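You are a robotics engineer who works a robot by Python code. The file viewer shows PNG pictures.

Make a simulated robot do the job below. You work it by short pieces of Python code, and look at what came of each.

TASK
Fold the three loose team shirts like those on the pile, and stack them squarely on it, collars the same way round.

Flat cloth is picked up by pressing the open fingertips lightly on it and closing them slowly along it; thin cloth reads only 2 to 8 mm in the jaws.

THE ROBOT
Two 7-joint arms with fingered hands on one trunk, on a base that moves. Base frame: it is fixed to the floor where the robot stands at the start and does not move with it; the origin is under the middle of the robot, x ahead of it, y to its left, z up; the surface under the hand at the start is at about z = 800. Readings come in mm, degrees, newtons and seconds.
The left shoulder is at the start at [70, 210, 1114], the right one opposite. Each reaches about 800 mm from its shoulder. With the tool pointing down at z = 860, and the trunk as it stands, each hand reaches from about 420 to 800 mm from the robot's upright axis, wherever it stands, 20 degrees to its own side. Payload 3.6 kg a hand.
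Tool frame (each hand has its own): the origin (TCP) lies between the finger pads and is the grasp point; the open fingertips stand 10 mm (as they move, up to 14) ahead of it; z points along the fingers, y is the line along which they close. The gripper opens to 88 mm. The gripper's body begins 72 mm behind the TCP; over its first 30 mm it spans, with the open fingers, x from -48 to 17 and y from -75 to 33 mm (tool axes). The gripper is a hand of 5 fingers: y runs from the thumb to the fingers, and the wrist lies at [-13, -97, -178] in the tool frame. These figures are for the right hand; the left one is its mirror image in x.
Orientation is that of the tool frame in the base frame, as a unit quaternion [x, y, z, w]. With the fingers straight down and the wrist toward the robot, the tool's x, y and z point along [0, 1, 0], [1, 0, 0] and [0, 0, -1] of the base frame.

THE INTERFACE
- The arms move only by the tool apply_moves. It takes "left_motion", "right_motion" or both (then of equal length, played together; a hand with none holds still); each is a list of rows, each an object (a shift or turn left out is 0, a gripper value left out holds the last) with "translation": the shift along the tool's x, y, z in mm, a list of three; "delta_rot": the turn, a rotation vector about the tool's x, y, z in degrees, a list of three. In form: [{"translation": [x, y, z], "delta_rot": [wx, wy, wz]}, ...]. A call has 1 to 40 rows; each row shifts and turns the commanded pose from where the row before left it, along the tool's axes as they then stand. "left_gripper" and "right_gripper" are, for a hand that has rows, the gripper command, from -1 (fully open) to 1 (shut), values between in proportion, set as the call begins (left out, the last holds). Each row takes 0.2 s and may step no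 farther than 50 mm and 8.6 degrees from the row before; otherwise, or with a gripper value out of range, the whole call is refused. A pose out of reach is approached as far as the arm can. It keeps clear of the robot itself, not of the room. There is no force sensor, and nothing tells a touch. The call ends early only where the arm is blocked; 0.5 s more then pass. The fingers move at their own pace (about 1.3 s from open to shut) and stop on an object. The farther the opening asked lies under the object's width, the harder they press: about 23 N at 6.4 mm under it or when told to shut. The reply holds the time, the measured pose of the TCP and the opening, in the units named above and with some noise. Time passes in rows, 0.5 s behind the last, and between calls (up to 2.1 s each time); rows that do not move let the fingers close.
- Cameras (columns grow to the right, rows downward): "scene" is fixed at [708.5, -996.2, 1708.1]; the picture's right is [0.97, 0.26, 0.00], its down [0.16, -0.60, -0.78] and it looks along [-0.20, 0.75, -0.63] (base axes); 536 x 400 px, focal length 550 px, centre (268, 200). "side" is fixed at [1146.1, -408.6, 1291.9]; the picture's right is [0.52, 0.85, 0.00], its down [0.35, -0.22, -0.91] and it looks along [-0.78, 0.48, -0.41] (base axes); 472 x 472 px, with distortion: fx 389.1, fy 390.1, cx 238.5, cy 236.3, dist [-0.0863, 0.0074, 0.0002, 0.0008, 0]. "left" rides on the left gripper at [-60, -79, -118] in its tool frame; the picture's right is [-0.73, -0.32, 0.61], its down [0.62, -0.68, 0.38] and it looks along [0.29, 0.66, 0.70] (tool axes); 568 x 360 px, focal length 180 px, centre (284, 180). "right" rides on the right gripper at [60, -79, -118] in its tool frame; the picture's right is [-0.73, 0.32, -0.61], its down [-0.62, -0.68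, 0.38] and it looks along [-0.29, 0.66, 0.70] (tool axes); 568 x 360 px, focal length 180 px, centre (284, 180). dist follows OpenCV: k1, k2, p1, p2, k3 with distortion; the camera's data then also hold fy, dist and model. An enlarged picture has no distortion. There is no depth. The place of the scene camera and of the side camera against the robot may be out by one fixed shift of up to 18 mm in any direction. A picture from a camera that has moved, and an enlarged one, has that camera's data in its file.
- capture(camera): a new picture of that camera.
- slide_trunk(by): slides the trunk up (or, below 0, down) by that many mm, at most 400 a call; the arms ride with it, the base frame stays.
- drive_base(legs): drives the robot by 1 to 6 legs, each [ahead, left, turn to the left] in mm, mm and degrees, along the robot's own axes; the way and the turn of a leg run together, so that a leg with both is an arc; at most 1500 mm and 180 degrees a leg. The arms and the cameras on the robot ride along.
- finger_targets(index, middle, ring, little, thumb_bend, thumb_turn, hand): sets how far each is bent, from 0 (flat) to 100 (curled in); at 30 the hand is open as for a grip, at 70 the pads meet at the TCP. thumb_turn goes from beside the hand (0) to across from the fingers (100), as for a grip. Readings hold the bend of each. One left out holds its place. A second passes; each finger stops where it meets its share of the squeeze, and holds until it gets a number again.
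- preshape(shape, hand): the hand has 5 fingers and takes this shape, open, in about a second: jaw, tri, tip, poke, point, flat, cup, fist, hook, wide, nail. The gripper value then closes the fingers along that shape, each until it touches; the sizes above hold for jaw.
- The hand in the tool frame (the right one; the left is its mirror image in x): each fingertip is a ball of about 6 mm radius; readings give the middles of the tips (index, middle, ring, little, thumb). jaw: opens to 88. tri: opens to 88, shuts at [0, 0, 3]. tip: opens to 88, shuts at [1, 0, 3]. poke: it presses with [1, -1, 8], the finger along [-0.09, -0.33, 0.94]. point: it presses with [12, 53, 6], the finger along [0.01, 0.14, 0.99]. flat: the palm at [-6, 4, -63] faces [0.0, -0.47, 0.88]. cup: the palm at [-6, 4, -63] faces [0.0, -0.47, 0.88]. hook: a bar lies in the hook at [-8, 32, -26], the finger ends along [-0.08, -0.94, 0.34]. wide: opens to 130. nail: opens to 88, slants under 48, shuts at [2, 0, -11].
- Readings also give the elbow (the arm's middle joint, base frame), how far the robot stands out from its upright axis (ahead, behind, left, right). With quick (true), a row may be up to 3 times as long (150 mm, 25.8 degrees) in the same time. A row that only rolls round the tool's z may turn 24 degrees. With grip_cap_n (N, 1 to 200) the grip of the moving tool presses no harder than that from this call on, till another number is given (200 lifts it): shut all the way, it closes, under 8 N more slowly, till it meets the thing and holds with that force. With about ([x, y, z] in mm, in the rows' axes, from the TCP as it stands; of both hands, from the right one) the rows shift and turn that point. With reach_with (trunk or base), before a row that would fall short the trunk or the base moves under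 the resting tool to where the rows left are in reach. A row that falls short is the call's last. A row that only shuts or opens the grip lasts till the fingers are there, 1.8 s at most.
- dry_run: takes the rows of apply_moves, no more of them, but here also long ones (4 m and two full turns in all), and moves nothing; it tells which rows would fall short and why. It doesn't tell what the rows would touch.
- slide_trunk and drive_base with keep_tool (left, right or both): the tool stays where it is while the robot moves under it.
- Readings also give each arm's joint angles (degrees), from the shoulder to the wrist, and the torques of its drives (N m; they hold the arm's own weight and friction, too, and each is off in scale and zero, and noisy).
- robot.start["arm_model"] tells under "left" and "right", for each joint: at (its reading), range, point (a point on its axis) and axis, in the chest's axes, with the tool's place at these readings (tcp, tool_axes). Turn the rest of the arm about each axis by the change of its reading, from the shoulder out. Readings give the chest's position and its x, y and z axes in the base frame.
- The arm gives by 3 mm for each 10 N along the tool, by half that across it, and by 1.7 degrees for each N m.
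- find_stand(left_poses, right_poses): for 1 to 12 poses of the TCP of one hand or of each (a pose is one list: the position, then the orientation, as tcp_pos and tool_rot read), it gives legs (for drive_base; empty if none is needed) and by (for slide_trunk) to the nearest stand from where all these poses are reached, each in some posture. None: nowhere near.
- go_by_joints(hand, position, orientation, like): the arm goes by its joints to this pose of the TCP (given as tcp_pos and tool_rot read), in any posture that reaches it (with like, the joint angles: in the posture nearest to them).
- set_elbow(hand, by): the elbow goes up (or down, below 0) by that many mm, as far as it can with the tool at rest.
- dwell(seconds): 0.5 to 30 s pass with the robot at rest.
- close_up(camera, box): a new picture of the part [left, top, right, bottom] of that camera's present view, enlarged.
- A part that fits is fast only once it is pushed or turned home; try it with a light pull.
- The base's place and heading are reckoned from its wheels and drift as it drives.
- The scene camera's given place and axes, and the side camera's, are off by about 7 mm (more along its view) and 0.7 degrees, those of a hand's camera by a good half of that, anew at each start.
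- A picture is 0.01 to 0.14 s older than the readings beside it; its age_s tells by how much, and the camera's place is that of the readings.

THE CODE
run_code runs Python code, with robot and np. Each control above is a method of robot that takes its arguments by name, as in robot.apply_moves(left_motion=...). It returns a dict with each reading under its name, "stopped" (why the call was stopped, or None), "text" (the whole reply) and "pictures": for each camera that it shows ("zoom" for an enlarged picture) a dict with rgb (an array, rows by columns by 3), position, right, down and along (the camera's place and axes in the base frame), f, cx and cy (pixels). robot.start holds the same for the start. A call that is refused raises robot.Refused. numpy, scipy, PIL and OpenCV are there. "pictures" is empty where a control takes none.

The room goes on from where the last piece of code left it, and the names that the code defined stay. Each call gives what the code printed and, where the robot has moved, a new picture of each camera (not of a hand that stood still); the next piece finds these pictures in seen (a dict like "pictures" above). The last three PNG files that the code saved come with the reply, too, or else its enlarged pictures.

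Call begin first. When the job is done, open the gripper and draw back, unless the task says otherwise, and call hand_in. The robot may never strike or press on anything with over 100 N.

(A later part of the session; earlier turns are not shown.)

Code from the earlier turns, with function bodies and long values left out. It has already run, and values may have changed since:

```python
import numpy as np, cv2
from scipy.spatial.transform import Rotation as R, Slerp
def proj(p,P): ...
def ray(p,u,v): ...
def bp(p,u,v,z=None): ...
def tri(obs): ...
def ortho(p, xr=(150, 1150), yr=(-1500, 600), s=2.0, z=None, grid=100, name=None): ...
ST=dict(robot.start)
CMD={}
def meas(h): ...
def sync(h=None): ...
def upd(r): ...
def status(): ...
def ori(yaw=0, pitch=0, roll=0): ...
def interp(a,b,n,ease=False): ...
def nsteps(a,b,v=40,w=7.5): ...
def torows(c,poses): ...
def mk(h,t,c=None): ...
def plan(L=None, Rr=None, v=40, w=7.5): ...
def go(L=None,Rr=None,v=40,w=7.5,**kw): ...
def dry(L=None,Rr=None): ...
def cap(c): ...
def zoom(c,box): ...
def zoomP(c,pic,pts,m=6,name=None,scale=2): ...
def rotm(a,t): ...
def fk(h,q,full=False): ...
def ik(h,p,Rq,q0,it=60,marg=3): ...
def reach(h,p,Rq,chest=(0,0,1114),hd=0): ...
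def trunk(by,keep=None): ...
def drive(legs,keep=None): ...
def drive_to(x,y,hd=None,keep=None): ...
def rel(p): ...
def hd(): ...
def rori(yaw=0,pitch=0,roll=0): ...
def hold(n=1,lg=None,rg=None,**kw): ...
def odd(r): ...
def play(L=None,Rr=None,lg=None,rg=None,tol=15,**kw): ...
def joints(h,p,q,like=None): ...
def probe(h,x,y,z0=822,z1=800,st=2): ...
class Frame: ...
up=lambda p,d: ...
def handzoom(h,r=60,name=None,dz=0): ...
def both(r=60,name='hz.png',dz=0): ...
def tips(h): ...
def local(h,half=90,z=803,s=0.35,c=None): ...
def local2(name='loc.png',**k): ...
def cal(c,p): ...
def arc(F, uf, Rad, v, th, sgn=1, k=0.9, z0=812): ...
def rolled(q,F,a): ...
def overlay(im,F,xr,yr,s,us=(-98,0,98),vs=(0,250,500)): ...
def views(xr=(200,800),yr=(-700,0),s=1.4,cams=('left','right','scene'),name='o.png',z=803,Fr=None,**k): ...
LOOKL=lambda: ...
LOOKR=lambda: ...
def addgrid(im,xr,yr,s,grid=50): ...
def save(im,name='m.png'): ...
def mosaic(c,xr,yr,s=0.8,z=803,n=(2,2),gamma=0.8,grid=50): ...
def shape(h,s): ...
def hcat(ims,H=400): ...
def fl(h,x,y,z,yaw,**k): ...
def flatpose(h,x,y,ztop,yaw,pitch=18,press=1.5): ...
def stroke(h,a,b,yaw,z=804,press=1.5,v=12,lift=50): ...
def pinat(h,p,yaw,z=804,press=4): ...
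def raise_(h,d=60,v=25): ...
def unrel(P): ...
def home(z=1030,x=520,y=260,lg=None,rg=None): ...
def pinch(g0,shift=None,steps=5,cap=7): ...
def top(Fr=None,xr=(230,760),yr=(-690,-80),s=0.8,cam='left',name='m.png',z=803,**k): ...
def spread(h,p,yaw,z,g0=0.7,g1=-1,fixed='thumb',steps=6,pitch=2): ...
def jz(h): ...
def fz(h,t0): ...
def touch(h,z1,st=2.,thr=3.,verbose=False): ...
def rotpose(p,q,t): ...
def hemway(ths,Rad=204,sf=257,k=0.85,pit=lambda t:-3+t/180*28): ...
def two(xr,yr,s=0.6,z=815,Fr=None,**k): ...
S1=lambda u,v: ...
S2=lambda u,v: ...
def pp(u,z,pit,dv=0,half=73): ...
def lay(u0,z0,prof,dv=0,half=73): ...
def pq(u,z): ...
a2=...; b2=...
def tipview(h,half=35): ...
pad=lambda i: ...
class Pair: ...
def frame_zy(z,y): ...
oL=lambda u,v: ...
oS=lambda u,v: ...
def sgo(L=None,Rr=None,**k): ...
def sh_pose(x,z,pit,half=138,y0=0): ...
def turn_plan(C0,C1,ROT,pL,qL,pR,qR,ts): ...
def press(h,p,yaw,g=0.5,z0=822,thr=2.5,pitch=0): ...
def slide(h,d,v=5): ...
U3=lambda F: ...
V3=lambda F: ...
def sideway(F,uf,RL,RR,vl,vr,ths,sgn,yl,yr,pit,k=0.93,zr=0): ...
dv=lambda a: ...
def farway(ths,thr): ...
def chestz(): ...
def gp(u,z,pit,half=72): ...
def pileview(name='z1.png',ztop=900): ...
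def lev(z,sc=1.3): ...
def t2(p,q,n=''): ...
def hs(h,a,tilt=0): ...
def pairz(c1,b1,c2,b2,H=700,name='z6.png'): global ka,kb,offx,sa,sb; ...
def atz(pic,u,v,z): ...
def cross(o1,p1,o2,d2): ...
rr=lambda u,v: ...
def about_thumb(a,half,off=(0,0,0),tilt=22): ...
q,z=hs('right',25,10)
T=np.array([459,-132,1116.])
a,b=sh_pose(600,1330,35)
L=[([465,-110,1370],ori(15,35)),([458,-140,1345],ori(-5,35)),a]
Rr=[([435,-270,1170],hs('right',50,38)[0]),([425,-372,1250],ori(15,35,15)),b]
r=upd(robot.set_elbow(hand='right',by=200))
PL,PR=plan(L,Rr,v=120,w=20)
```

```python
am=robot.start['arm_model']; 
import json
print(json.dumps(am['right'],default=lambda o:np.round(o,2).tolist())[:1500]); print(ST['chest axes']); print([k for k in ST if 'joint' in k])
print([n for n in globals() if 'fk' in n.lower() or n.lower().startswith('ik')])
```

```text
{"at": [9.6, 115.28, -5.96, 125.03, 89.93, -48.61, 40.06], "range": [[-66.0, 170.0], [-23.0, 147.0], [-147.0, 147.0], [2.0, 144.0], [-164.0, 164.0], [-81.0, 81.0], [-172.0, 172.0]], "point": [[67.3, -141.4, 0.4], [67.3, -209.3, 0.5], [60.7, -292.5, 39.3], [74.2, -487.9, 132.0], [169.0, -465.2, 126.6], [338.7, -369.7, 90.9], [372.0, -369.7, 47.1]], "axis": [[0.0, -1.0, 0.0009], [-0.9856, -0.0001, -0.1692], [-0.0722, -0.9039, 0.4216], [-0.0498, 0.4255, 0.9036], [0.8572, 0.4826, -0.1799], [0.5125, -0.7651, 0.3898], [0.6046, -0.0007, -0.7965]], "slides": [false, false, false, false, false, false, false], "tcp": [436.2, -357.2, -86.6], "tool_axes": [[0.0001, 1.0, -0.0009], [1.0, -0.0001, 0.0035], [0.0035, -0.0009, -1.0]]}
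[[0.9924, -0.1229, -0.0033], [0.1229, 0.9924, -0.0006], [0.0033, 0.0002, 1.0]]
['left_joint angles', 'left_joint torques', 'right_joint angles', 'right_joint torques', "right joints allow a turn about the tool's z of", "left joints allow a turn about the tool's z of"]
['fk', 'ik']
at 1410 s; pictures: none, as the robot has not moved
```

```python
def chestT(): return np.array(ST['chest position'],float), np.array(ST['chest axes'],float).T
def toC(p,q):
    o,A_=chestT(); return A_.T@(np.array(p)-o), R.from_matrix(A_.T@q.as_matrix())
def toB(p,Ro):
    o,A_=chestT(); return o+A_@p, R.from_matrix(A_@Ro)
q0=np.array(ST['right_joint angles']); print(toB(*fk('right',q0))[0],meas('right')[0])
sols=[]
pc,qc=toC(*b)
for seed in ([100,60,-90,120,50,-65,60],[60,60,-60,110,60,-60,60],[50,10,-70,90,160,60,-30],[40,40,-40,100,100,-30,20]):
    s,e=ik('right',pc,qc,seed); print(s.round(),round(e,1)); sols.append(s)
def jpath(h,q0,q1,P,n=14):
    out=[]
    for t in np.linspace(0,1,n+1)[1:]:
        q=q0+(q1-q0)*t; tgt=toC(P(t),R.identity())[0]
        for _ in range(20):
            pp_,Ro,pts,axs=fk(h,q,True); J=np.cross(axs,pp_-pts).T[:,:4]; e=tgt-pp_
            q[:4]+=np.degrees(J.T@np.linalg.solve(J@J.T+100*np.eye(3),e))
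        out.append((toB(*fk(h,q)),q.copy()))
    return out
p0=CMD['right'][0]; pm=np.array([435,-330,1160.]); p1=b[0]
Pf=lambda t:(1-t)**2*p0+2*t*(1-t)*pm+t*t*p1
JP=jpath('right',q0,sols[1],Pf)
for (p,qq),q in JP: print(p.round(),qq.apply([0,0,1]).round(2),qq.apply([0,1,0]).round(2),q.round())
```

```text
[ 439.92495291 -181.68546516 1133.69188303] [ 442.4 -181.8 1132.6]
[ 96.  52. -88. 118.  30. -59.  74.] 0.0
[ 74.  48. -61. 118.  28. -67.  59.] 0.1
[  35.   -6.  -14.  119.  161.   78. -169.] 59.6
[ 70.  47. -56. 118.  28. -69.  56.] 0.0
[ 441. -203. 1137.] [ 0.7   0.65 -0.29] [ 0.7  -0.71  0.07] [ 49.  12. -78.  92. 154.  63. -22.]
[ 440. -223. 1143.] [ 0.66  0.72 -0.2 ] [ 0.75 -0.64  0.16] [ 47.  18. -78.  94. 144.  53. -16.]
[ 439. -244. 1151.] [ 0.6   0.79 -0.15] [ 0.79 -0.55  0.26] [ 47.  24. -77.  94. 134.  43. -10.]
[ 438. -263. 1160.] [ 0.52  0.84 -0.16] [ 0.82 -0.44  0.36] [ 48.  29. -76.  94. 125.  33.  -4.]
[ 436. -283. 1170.] [ 0.44  0.87 -0.21] [ 0.84 -0.31  0.45] [ 50.  34. -75.  94. 115.  23.   3.]
[ 435. -302. 1182.] [ 0.36  0.88 -0.3 ] [ 0.84 -0.17  0.51] [ 52.  38. -73.  94. 105.  13.   9.]
[ 434. -321. 1196.] [ 0.31  0.85 -0.42] [ 0.84 -0.03  0.54] [ 55.  41. -71.  95.  96.   3.  15.]
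[ 432. -339. 1210.] [ 0.28  0.79 -0.55] [0.83 0.09 0.54] [ 58.  44. -69.  97.  86.  -7.  21.]
[ 430. -357. 1227.] [ 0.27  0.69 -0.67] [0.83 0.18 0.53] [ 62.  47. -67.  99.  77. -17.  28.]
[ 429. -375. 1244.] [ 0.3   0.57 -0.76] [0.83 0.23 0.5 ] [ 65.  48. -65. 103.  67. -27.  34.]
[ 427. -392. 1264.] [ 0.35  0.43 -0.83] [0.84 0.24 0.48] [ 68.  49. -64. 107.  57. -37.  40.]
[ 425. -409. 1284.] [ 0.42  0.29 -0.86] [0.85 0.21 0.49] [ 70.  50. -62. 111.  48. -47.  46.]
[ 424. -425. 1306.] [ 0.5   0.15 -0.85] [0.84 0.15 0.52] [ 72.  49. -61. 115.  38. -57.  52.]
[ 422. -441. 1330.] [ 0.57  0.03 -0.82] [0.82 0.04 0.57] [ 74.  48. -61. 118.  28. -67.  59.]
at 1410 s; pictures: none, as the robot has not moved
```

```python
Rr=[w for w,_ in JP]; Rr[-1]=b
L=interp(CMD['left'],a,len(Rr))
L=[(p+np.array([0,-40,-30])*np.sin(np.pi*(i+1)/len(Rr)),q) for i,(p,q) in enumerate(L)]
print([int(np.linalg.norm(l[0]-r[0])) for l,r in zip(L,Rr)])
sgo(L,Rr,v=14,w=5); hold(5,lg=1); status()
P1=Pair([110,0,330,300],[0,0,240,300],H=750,name='z10.png')
```

```text
[260, 248, 236, 225, 215, 208, 204, 204, 208, 215, 226, 240, 257, 276]
Traceback (most recent call last):
  File "code221", line 5, in <module>
    sgo(L,Rr,v=14,w=5); hold(5,lg=1); status()
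    ~~~^^^^^^^^^^^^^^^
  File "code114", line 6, in sgo
    if not t.startswith('every'): raise RuntimeError('DRY: '+t.split('fingertips')[0][:500])
                                  ^^^^^^^^^^^^^^^^^^^^^^^^^^^^^^^^^^^^^^^^^^^^^^^^^^^^^^^^^^
RuntimeError: DRY: right hand would fall short: row 12, 13, 14 (row 12: joint 3, 5 at its end (1 is at the shoulder); short by 12.0 mm and 5.0 degrees; another posture of the arm reaches the last pose; with reach_with the robot looks for a place from which the rows are in reach)
left
at 1410 s; pictures: scene, side
```

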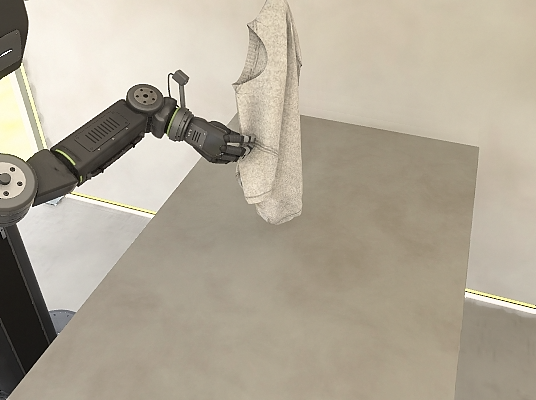

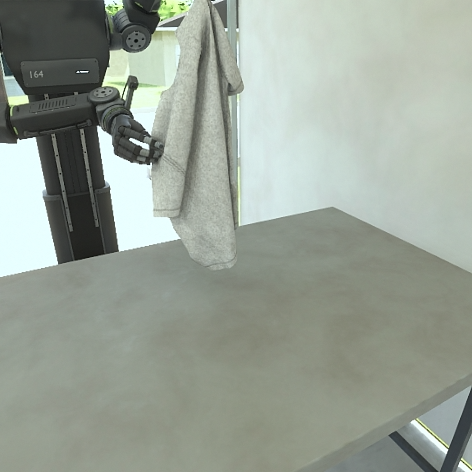

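```python
N=14
for i in range(9):
    q0=np.array(ST['right_joint angles']); t0=i/N
    off=CMD['right'][0]-toB(*fk('right',q0))[0]
    JP=jpath('right',q0,sols[1],lambda t:Pf(t0+(1-t0)*t)-off,n=N-i)
    (p,qq),qj=JP[0]
    sgo([L[i]],[(p+off,qq)],v=14,w=4)
    print(i,np.round(qj),np.round(ST['right_joint angles']),ST['left_finger_gap'],ST['right_finger_gap'])
```

```text
0 [ 49.  13. -78.  93. 154.  63. -22.] [ 46.  12. -75.  93. 153.  62. -25.] 4.7 0.1
1 [ 45.  18. -76.  94. 143.  52. -18.] [ 46.  18. -76.  94. 144.  52. -19.] 4.7 0.1
2 [ 46.  24. -75.  95. 135.  42. -12.] [ 46.  24. -75.  94. 135.  42. -13.] 4.7 0.1
3 [ 47.  29. -74.  94. 125.  32.  -6.] [ 46.  29. -74.  95. 126.  32.  -7.] 4.7 0.1
4 [ 48.  33. -73.  94. 116.  22.  -0.] [ 48.  33. -72.  94. 117.  22.  -1.] 4.7 0.1
5 [ 50.  38. -71.  95. 107.  12.   6.] [ 49.  37. -70.  94. 106.  10.   6.] 4.7 0.1
6 [ 53.  41. -68.  95.  96.   1.  13.] [ 52.  40. -66.  95. 101.  -0.   8.] 4.7 0.1
7 [ 55.  43. -65.  96.  90. -10.  15.] [ 63.  45. -76.  96. 103.  -4.   8.] 4.7 0.1
8 [ 66.  47. -72.  98.  91. -14.  16.] [ 72.  48. -81.  98.  94. -10.  18.] 4.7 0.1
at 1426 s; pictures: scene, right, left, side
```

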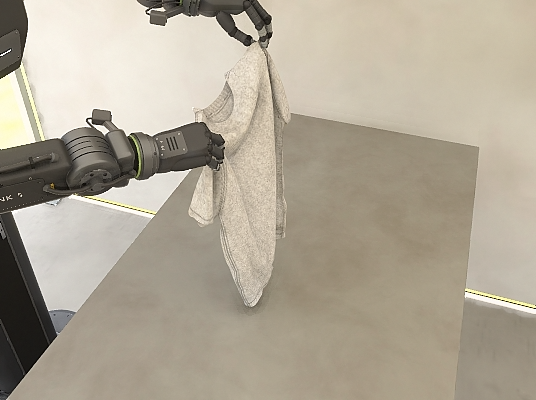

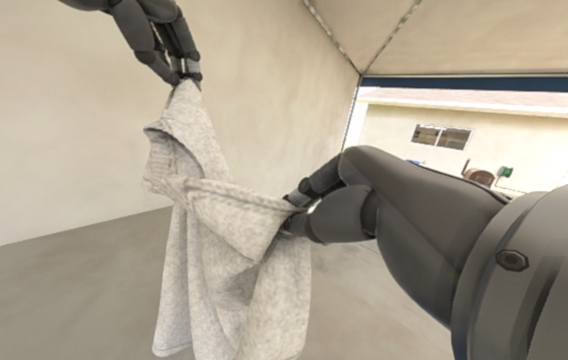

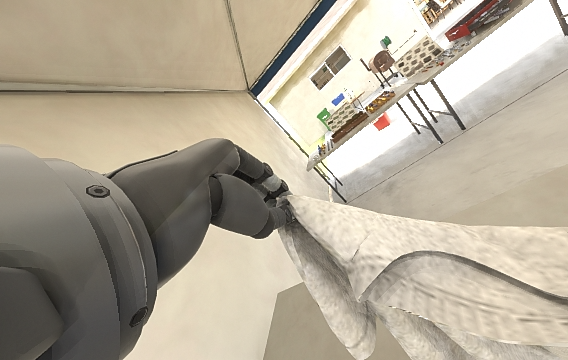

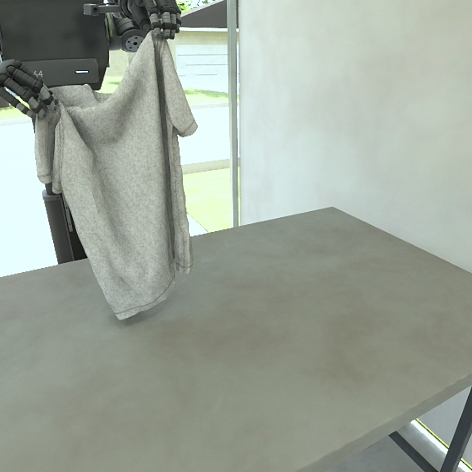

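```python
for i in range(9,14):
    q0=np.array(ST['right_joint angles']); t0=i/N
    off=CMD['right'][0]-toB(*fk('right',q0))[0]
    JP=jpath('right',q0,sols[0],lambda t:Pf(t0+(1-t0)*t)-off,n=N-i)
    (p,qq),qj=JP[0]
    sgo([L[i]],[(p+off,qq) if i<13 else b],v=14,w=4)
hold(6,lg=1); status()
P1=Pair([110,0,330,300],[0,0,240,300],H=750,name='z10.png')
```

```text
left [ 454.9 -164.4 1330.4] err [-0.   2.7  0.4] rot err 0.4 gap 4.1 J [124.9, 47.8, -123.6, 119.3, 27.9, -50.2, 95.7]
right [ 421.6 -441.5 1328.2] err [-0.2 -0.4 -1.8] rot err 0.2 gap 0.1 J [89.1, 52.1, -80.8, 118.9, 29.0, -61.7, 70.4]
t 1435.5 base [-157.3, -232.0, -6.9] chest [-154.1, -233.9, 1379.0]
at 1436 s; pictures: scene, right, left, side, z10.png
```

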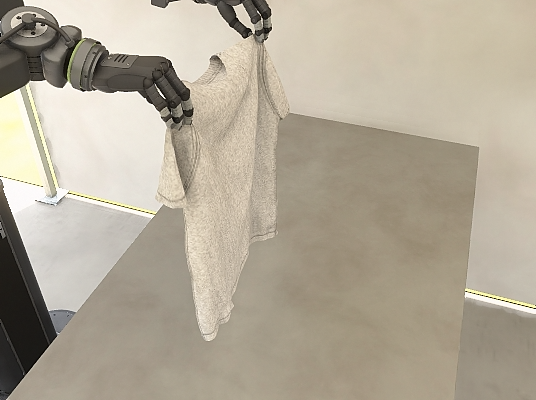

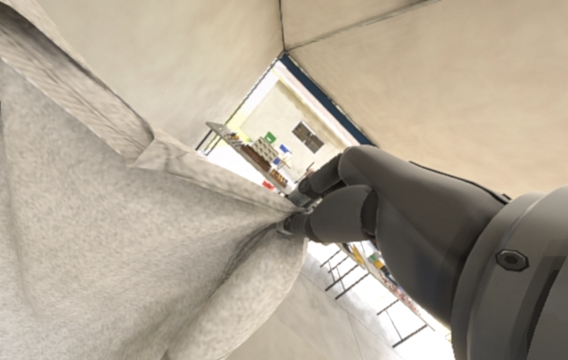

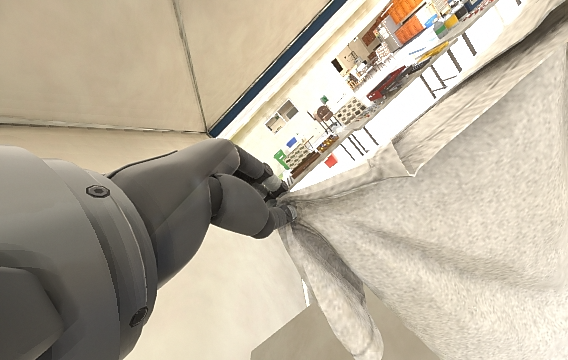

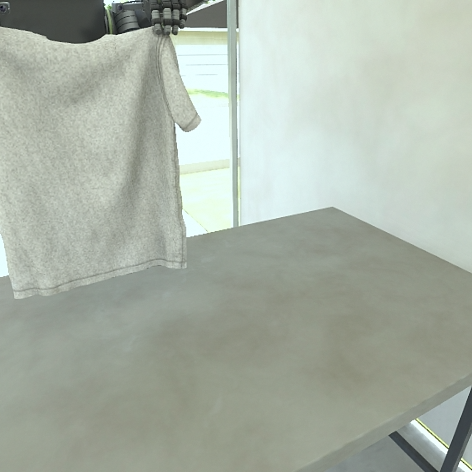

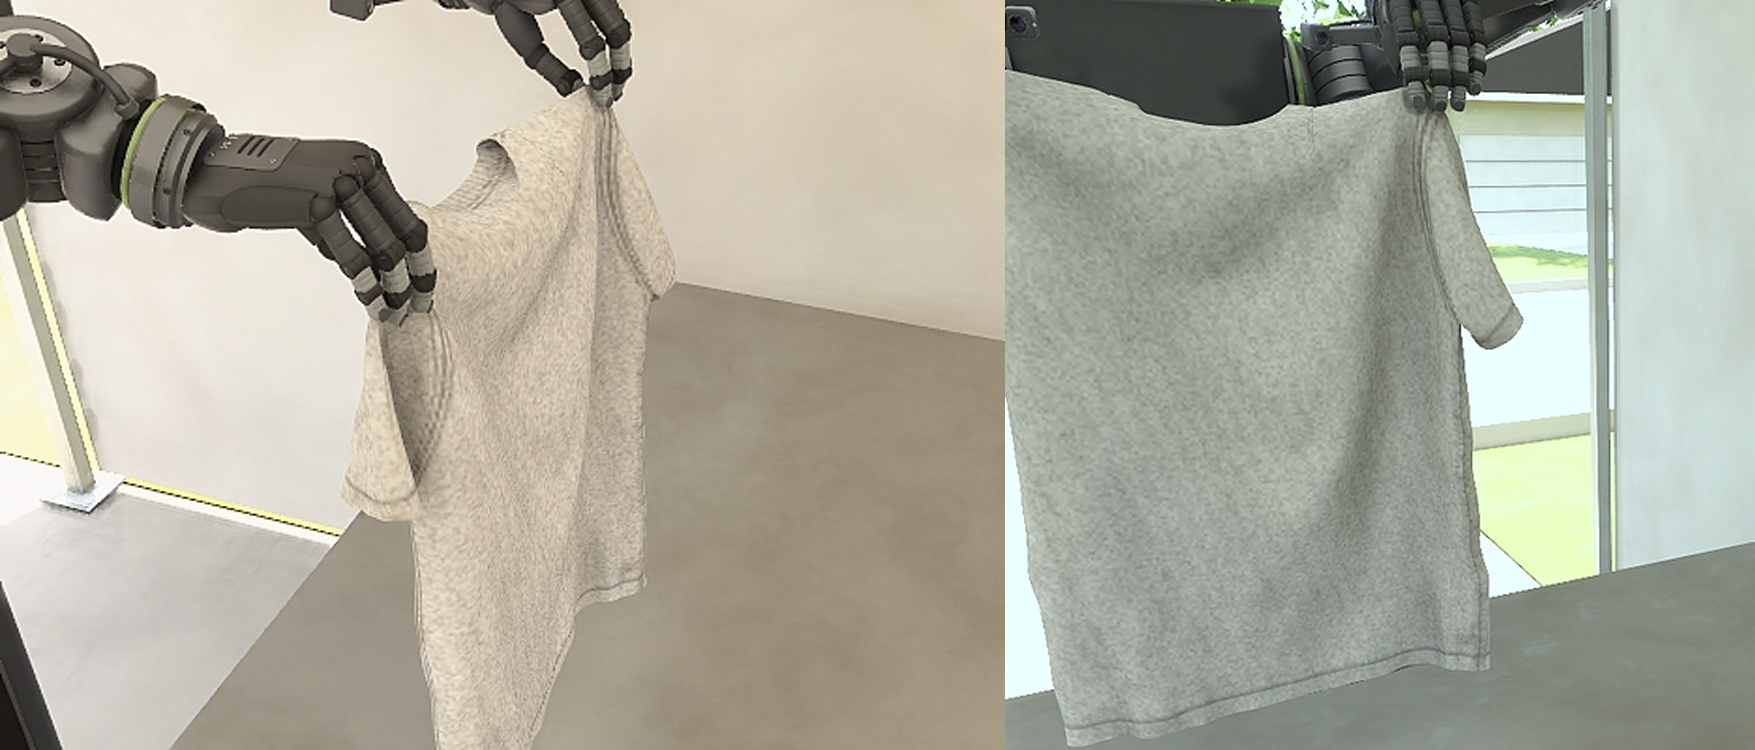

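```python
a,b=sh_pose(550,1330,35); sgo([a],[b],v=12)
drive_to(-490,-215)
trunk(-220)
a,b=sh_pose(550,870,25); sgo([a],[b],v=25)
status()
P1=Pair([0,200,260,400],[0,150,200,330],H=500,name='z11.png')
```

```text
left [  71.1 -147.   869.8] err [ 2.1 -0.7 -0.2] rot err 0.2 gap 4.1 J [90.1, 45.3, -123.7, 116.9, -1.0, -57.1, 109.1]
right [  33.9 -419.6  868.8] err [-0.   0.5 -1.2] rot err 0.4 gap 0.1 J [63.3, 51.8, -91.2, 117.4, 0.7, -56.8, 85.5]
t 1446.9 base [-494.1, -213.3, -7.3] chest [-490.0, -213.4, 1158.3]
at 1447 s; pictures: scene, right, left, side, z11.png
```

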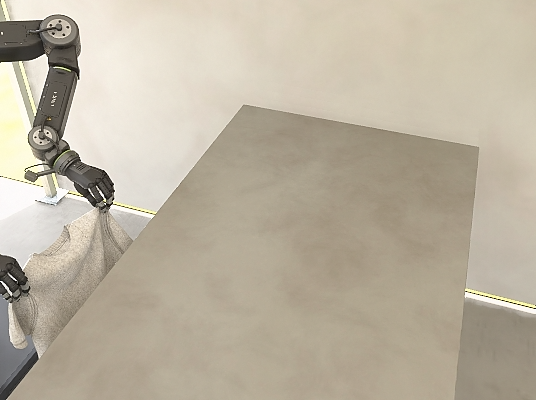

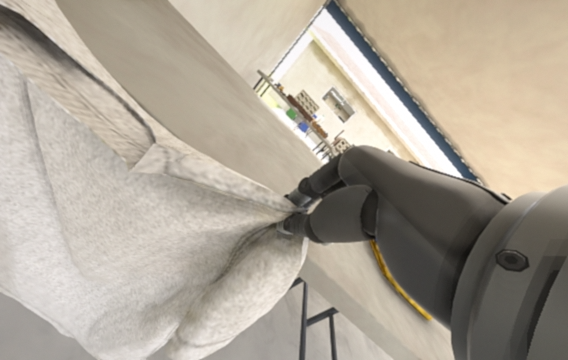

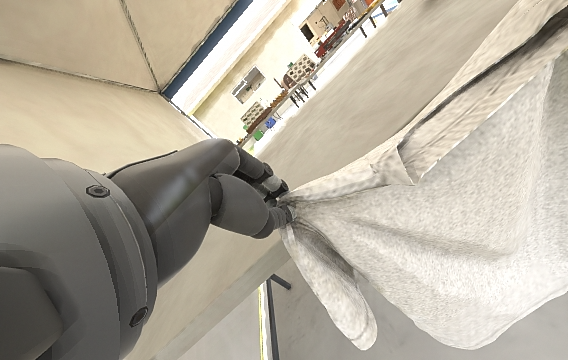

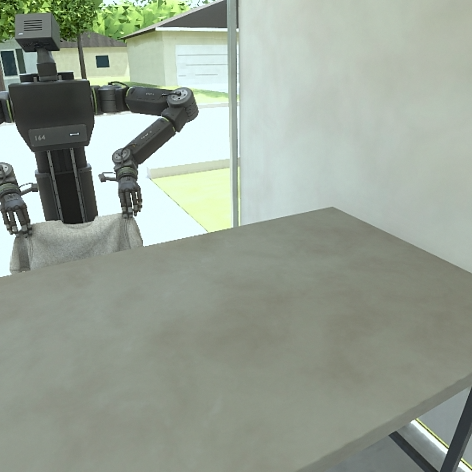

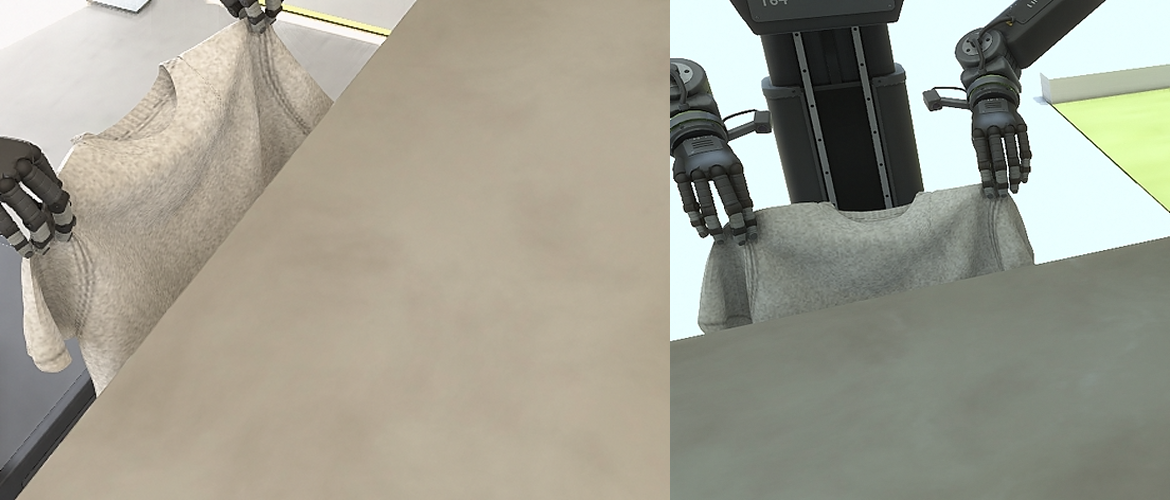

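```python
a,b=sh_pose(680,852,25,half=140); sgo([a],[b],v=15)
drive([[215,0,0]]); print(ST['left_finger_gap'],ST['right_finger_gap'])
drive([[215,0,0]]); status()
a,b=sh_pose(760,838,22,half=141); sgo([a],[b],v=15)
P1=Pair([100,200,400,400],[0,230,280,430],H=560,name='z11.png')
```

```text
4.1 0.1
left [ 626.8 -219.   852.2] err [0. 0. 0.] rot err 0.0 gap 4.1 J [86.6, 32.5, -120.2, 83.3, 4.6, -35.9, 107.7]
right [ 590.2 -497.6  852.4] err [0. 0. 0.] rot err 0.0 gap 0.1 J [67.5, 37.4, -90.2, 83.8, 8.6, -38.0, 79.5]
t 1454.3 base [-61.3, -267.9, -7.8] chest [-60.7, -268.3, 1160.4]
at 1457 s; pictures: scene, right, left, side, z11.png
```

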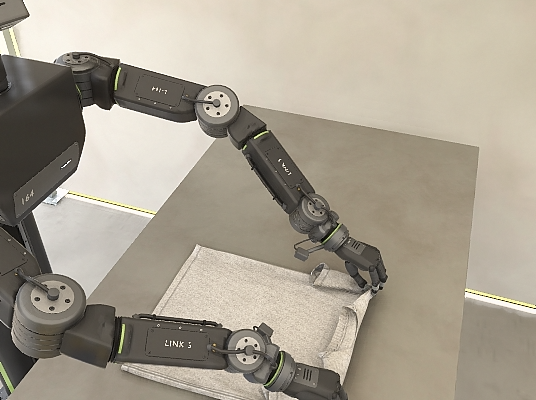

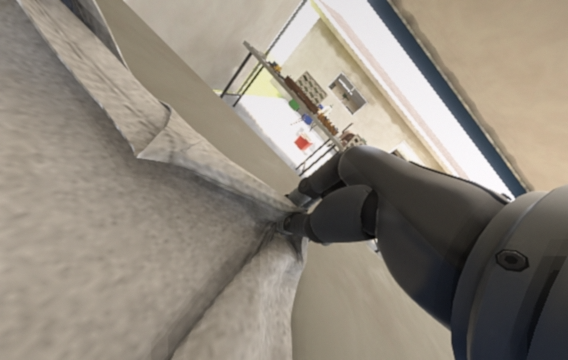

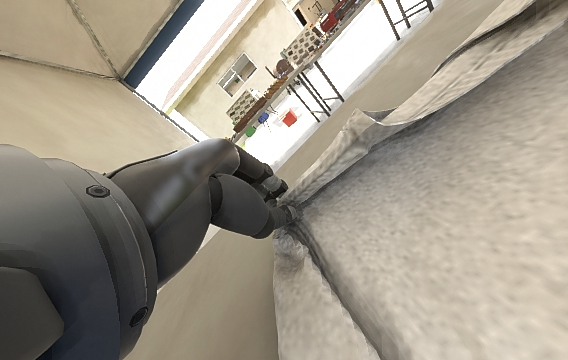

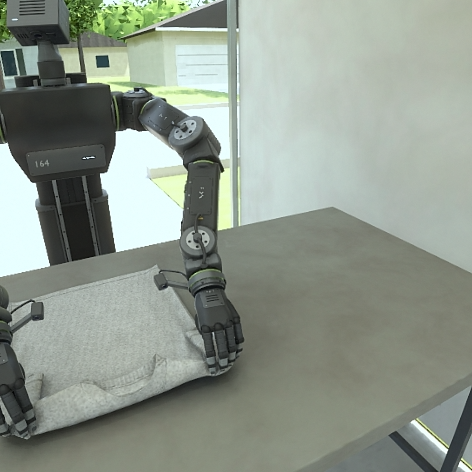

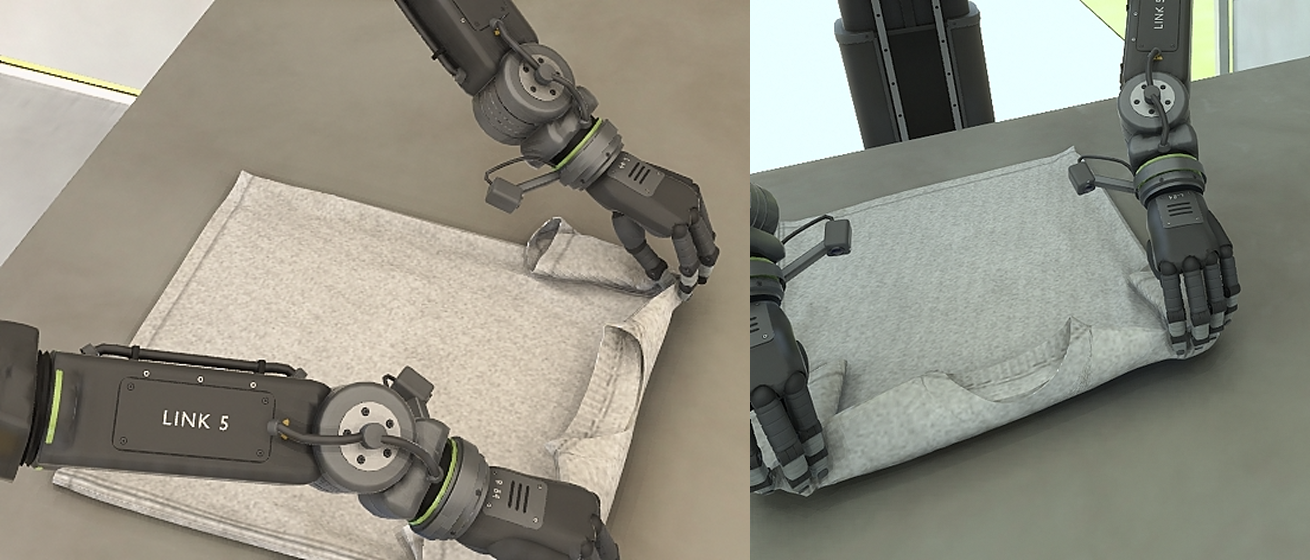

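```python
drive([[22,0,0]],keep='both')
a,b=sh_pose(738,820,12,half=144); sgo([a],[b],v=8)
hold(4,lg=0.35,rg=0.35)
a,b=sh_pose(748,819,16,half=146); a2,b2=sh_pose(792,819,28,half=146); sgo([a,a2],[b,b2],v=10)
a,b=sh_pose(785,890,30,half=150); sgo([a],[b],v=20)
home(z=1030,x=500,y=270)
two((180,800),(-680,-40),s=0.9,z=804)
P1=Pair([230,230,420,400],[0,290,280,450],H=560,name='z11.png')
```

```text
Traceback (most recent call last):
  File "code226", line 4, in <module>
    a,b=sh_pose(748,819,16,half=146); a2,b2=sh_pose(792,819,28,half=146); sgo([a,a2],[b,b2],v=10)
                                                                          ~~~^^^^^^^^^^^^^^^^^^^^
  File "code114", line 6, in sgo
    if not t.startswith('every'): raise RuntimeError('DRY: '+t.split('fingertips')[0][:500])
                                  ^^^^^^^^^^^^^^^^^^^^^^^^^^^^^^^^^^^^^^^^^^^^^^^^^^^^^^^^^^
RuntimeError: DRY: right hand would fall short: row 2 (row 2: the arm is stretched; short by 6.0 mm and 1.0 degrees; the last pose is in reach with the trunk moved by -50.0 mm; with reach_with the robot looks for a place from which the rows are in reach)
left
at 1463 s; pictures: scene, right, left, side
```

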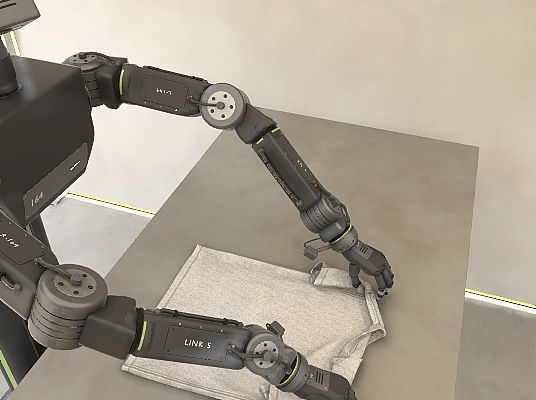

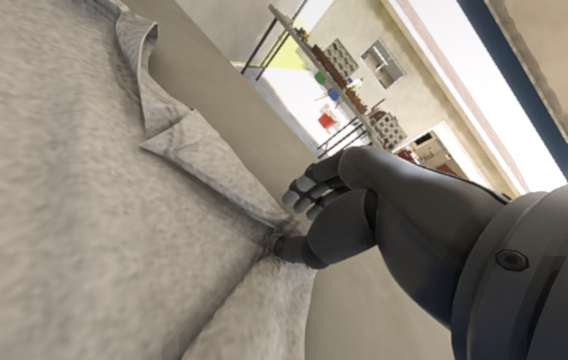

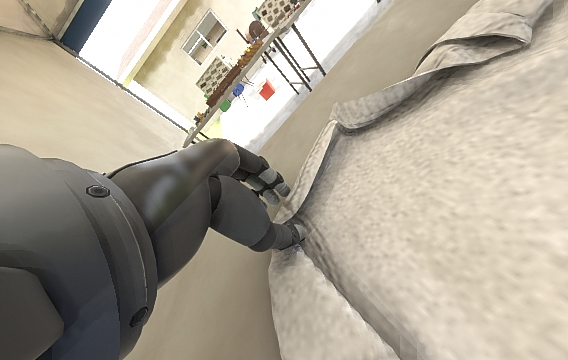

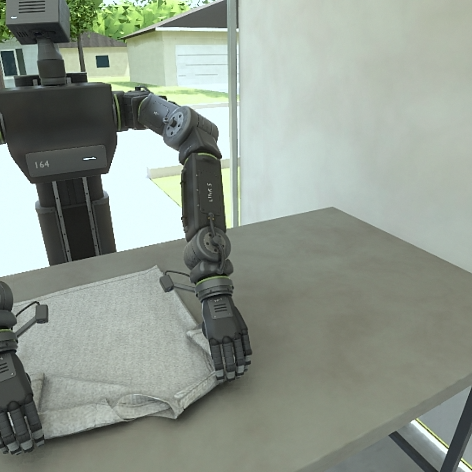

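```python
trunk(-55,keep='both')
a,b=sh_pose(742,821,16,half=125); a2,b2=sh_pose(795,821,24,half=115); sgo([a,a2],[b,b2],v=10)
a,b=sh_pose(785,890,30,half=130); sgo([a],[b],v=20)
home(z=1010,x=500,y=270)
two((180,800),(-680,-40),s=0.9,z=804)
P1=Pair([230,230,420,400],[0,290,280,450],H=560,name='z11.png')
```

```text
at 1471 s; pictures: scene, right, left, side, m.png, z11.png
```

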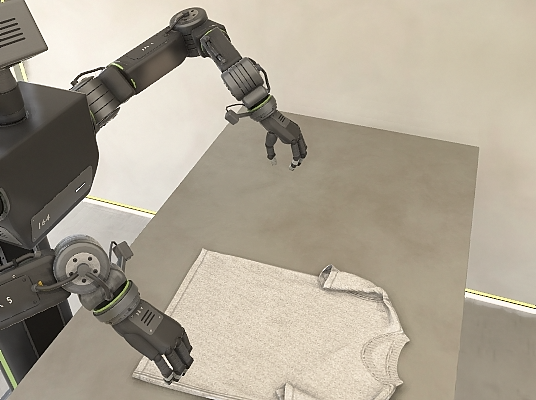

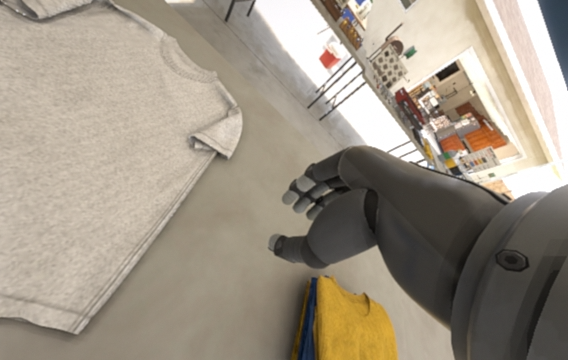

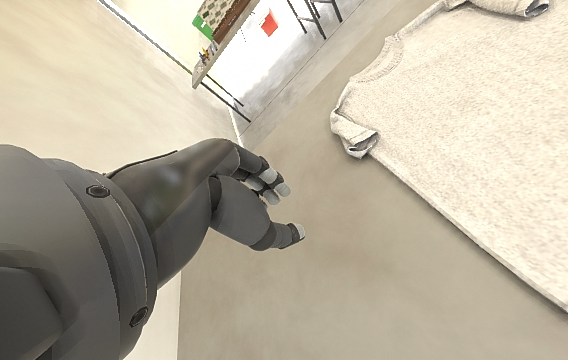

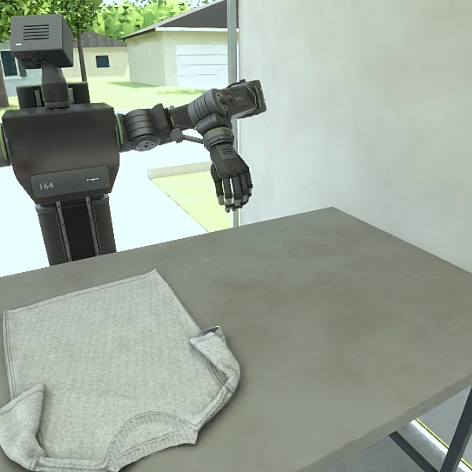

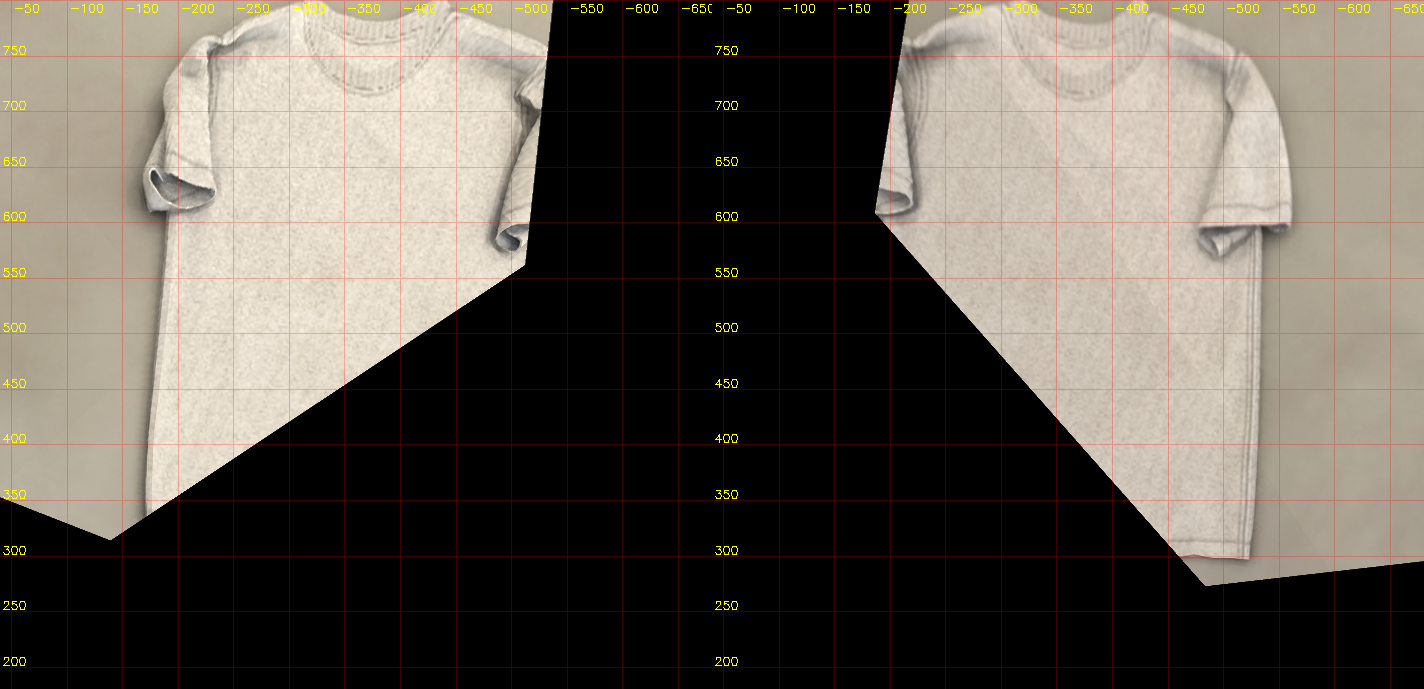

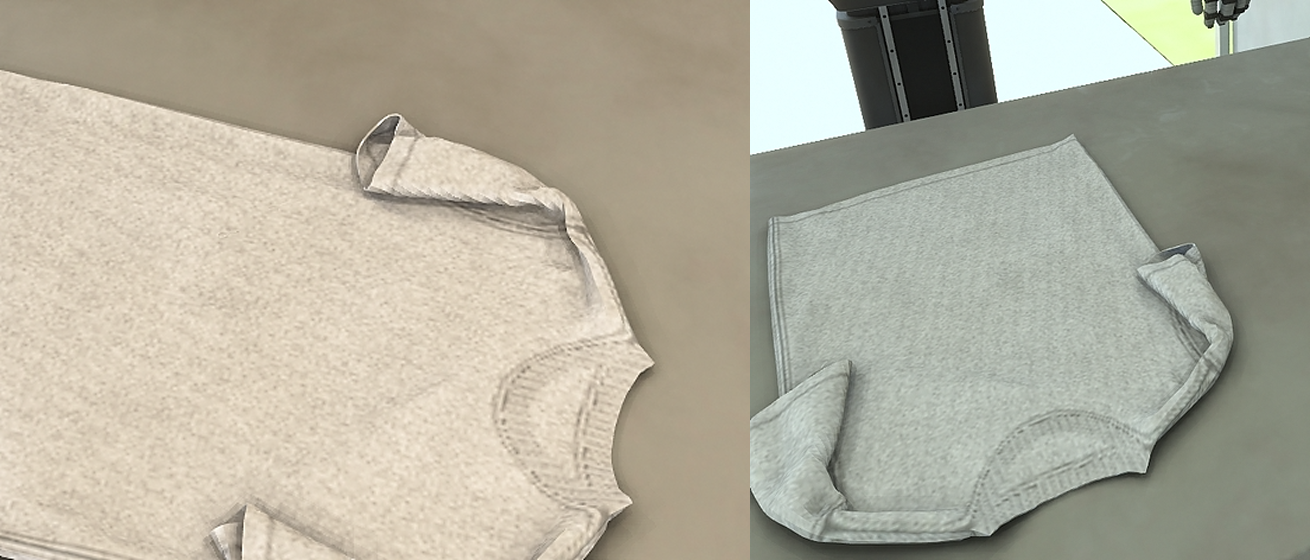

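```python
status()
Wf=Frame((800,-368),177.0)  # u from the collar toward the hem
C0=np.array([550,-356,812.]); C1=np.array([450,-345,812.])
for xl,xr,yl,yr in ((690,380,-42,6),(670,380,-42,0),(650,380,-35,-10),(650,400,-42,6)):
    pL=np.array([xl,-356-(xl-550)*0.05,811.]); pR=np.array([xr,-356-(xr-550)*0.05,811.]); qL=ori(yl,0); qR=ori(yr,0)
    L,Rr=turn_plan(C0,C1,87,pL,qL,pR,qR,np.linspace(0,1,10))
    L=[(up(pL,100),qL)]+L; Rr=[(up(pR,100),qR)]+Rr
    print(xl,xr,yl,yr,dry(L,Rr)['text'].split('fingertips')[0][:400])
```

```text
left [ 489.3  -66.  1010.6] err [-1.7  0.3  0.6] rot err 0.3 gap 27.8 J [129.3, 68.0, -119.2, 120.6, 75.9, -66.6, 55.2]
right [ 424.7 -599.8 1010.9] err [4.2 1.9 0.9] rot err 0.3 gap 27.2 J [112.8, 68.5, -100.0, 119.5, 73.5, -72.6, 53.9]
t 1470.9 base [-39.9, -268.7, -7.5] chest [-37.8, -271.4, 1106.0]
690 380 -42 6 left hand would fall short: row 1, 2, 3 (row 1: the arm is stretched; short by 10.0 mm and 1.0 degrees; another posture of the arm reaches the last pose; with reach_with the robot looks for a place from which the rows are in reach)
left 
670 380 -42 0 every row is in reach
left 
650 380 -35 -10 every row is in reach
left 
650 400 -42 6 every row is in reach
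left
at 1471 s; pictures: scene, side
```

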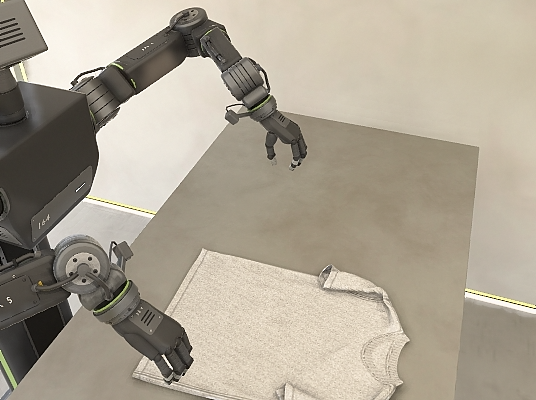

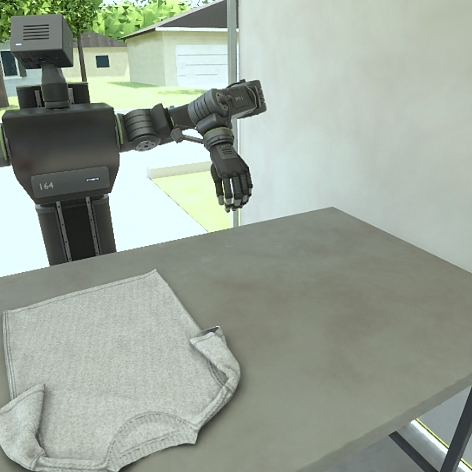

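```python
press('left',(670,-362),-42,g=-1,z0=820,thr=4.0)
press('right',(380,-348),0,g=-1,z0=820,thr=4.0)
pL,qL=CMD['left']; pR,qR=CMD['right']
L,Rr=turn_plan(C0,C1,87,pL,qL,pR,qR,np.linspace(0,1,37)[1:])
play(L,Rr)
go(L=[up(CMD['left'][0],70)],Rr=[up(CMD['right'][0],70)],v=20)
home(z=1010,x=500,y=270)
trunk(70); drive_to(-170,-320)
two((150,760),(-680,-20),s=0.9,z=804)
P1=Pair([120,200,380,400],[0,240,260,420],H=560,name='z11.png')
```

```text
left touch [(816, -0.5), (814, 0.5), (812, 0.9), (810, 2.8), (808, 5.7)]
right touch [(816, 0.6), (814, 0.6), (812, 0.4), (810, 0.8), (808, 1.1), (806, 6.1)]
at 1504 s; pictures: scene, right, left, side, m.png, z11.png
```

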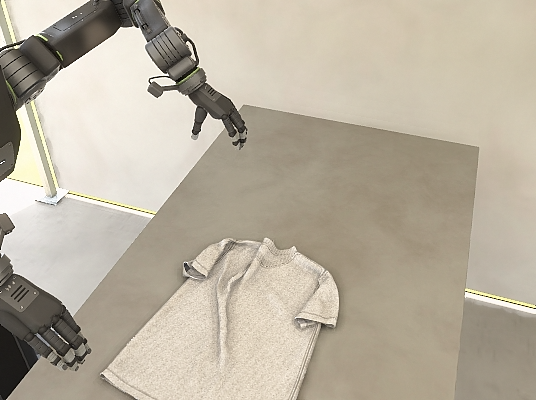

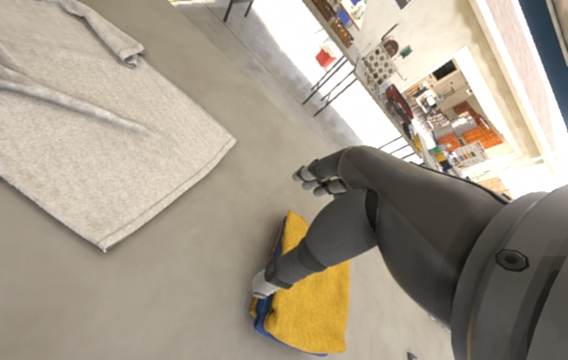

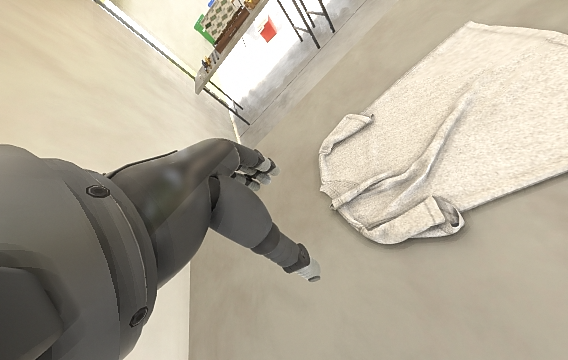

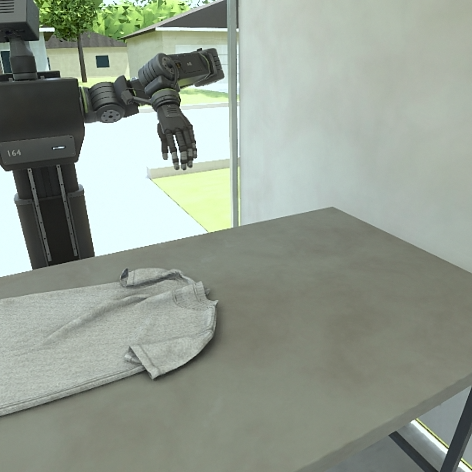

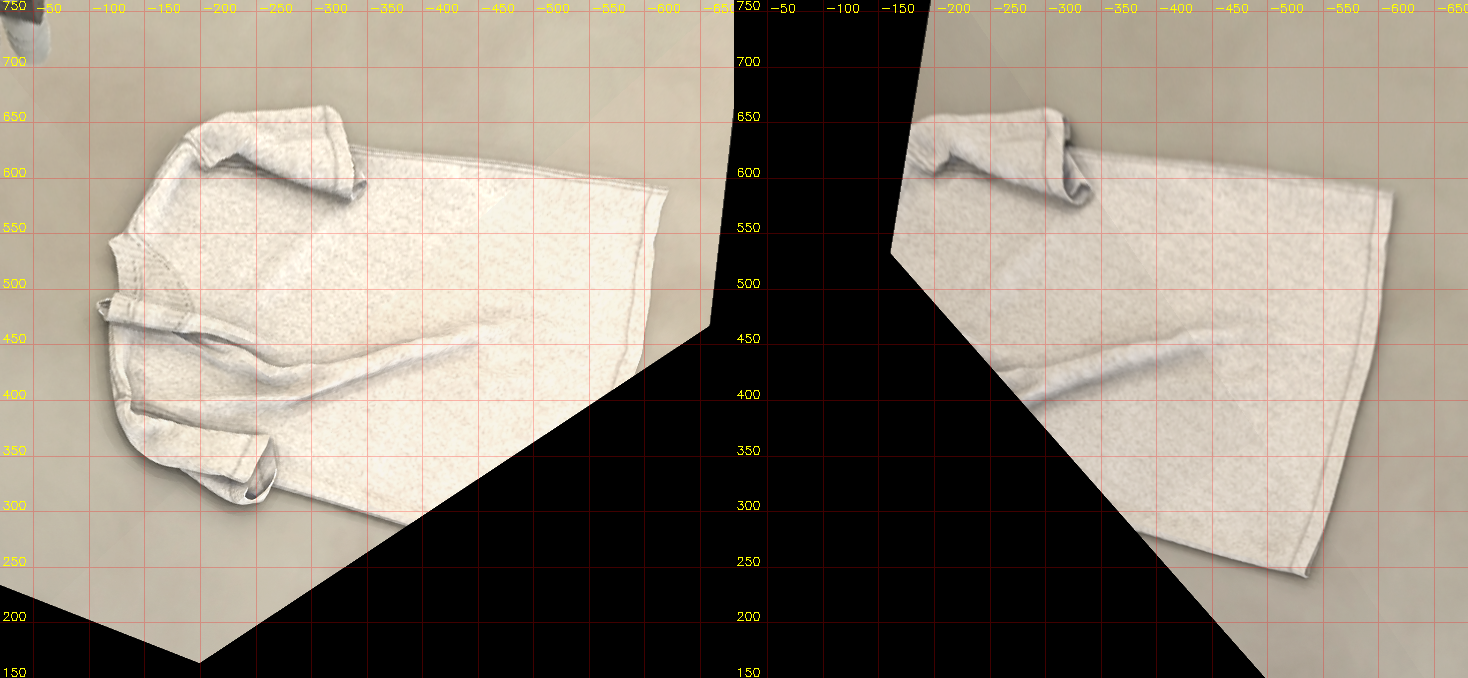

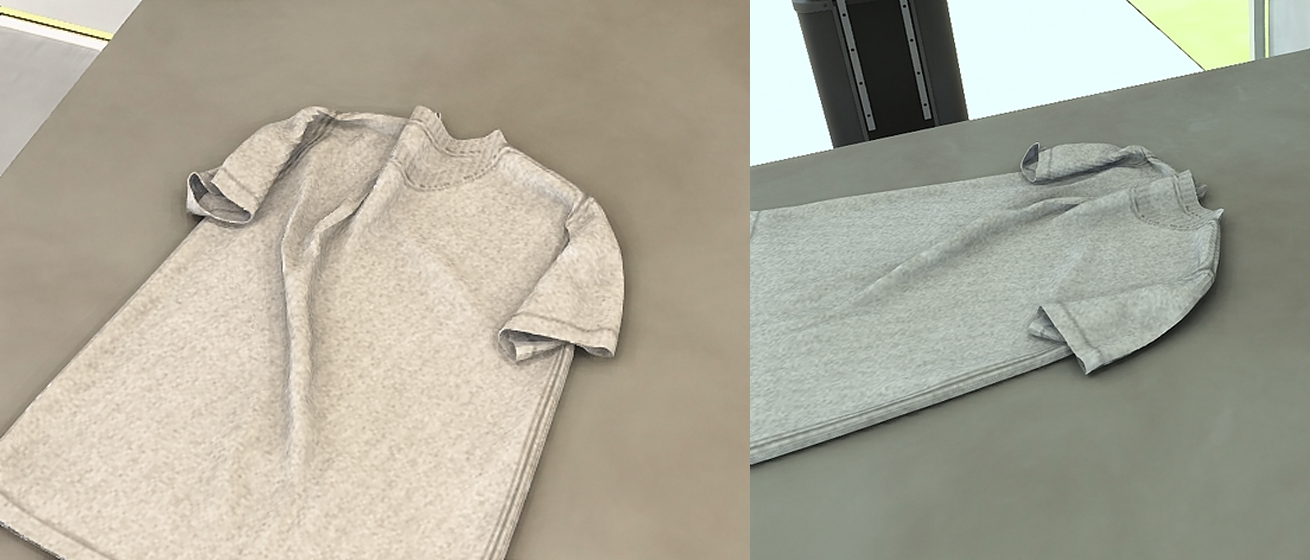

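```python
drive_to(-200,-330); trunk(1205-chestz())
sgo(L=[([361,-240,910],ori(-12,0)),[361,-240,858]],lg=0.35)
save(local('left',half=110,z=812),'loc.png'); print(tips('left').round())
P1=Pair([160,195,270,300],[95,225,205,305],H=520,name='z1.png')
```

```text
[[ 379. -250.  854.]
 [ 381. -236.  854.]
 [ 386. -223.  858.]
 [ 391. -211.  868.]
 [ 339. -236.  854.]]
at 1509 s; pictures: scene, right, left, side, loc.png, z1.png
```

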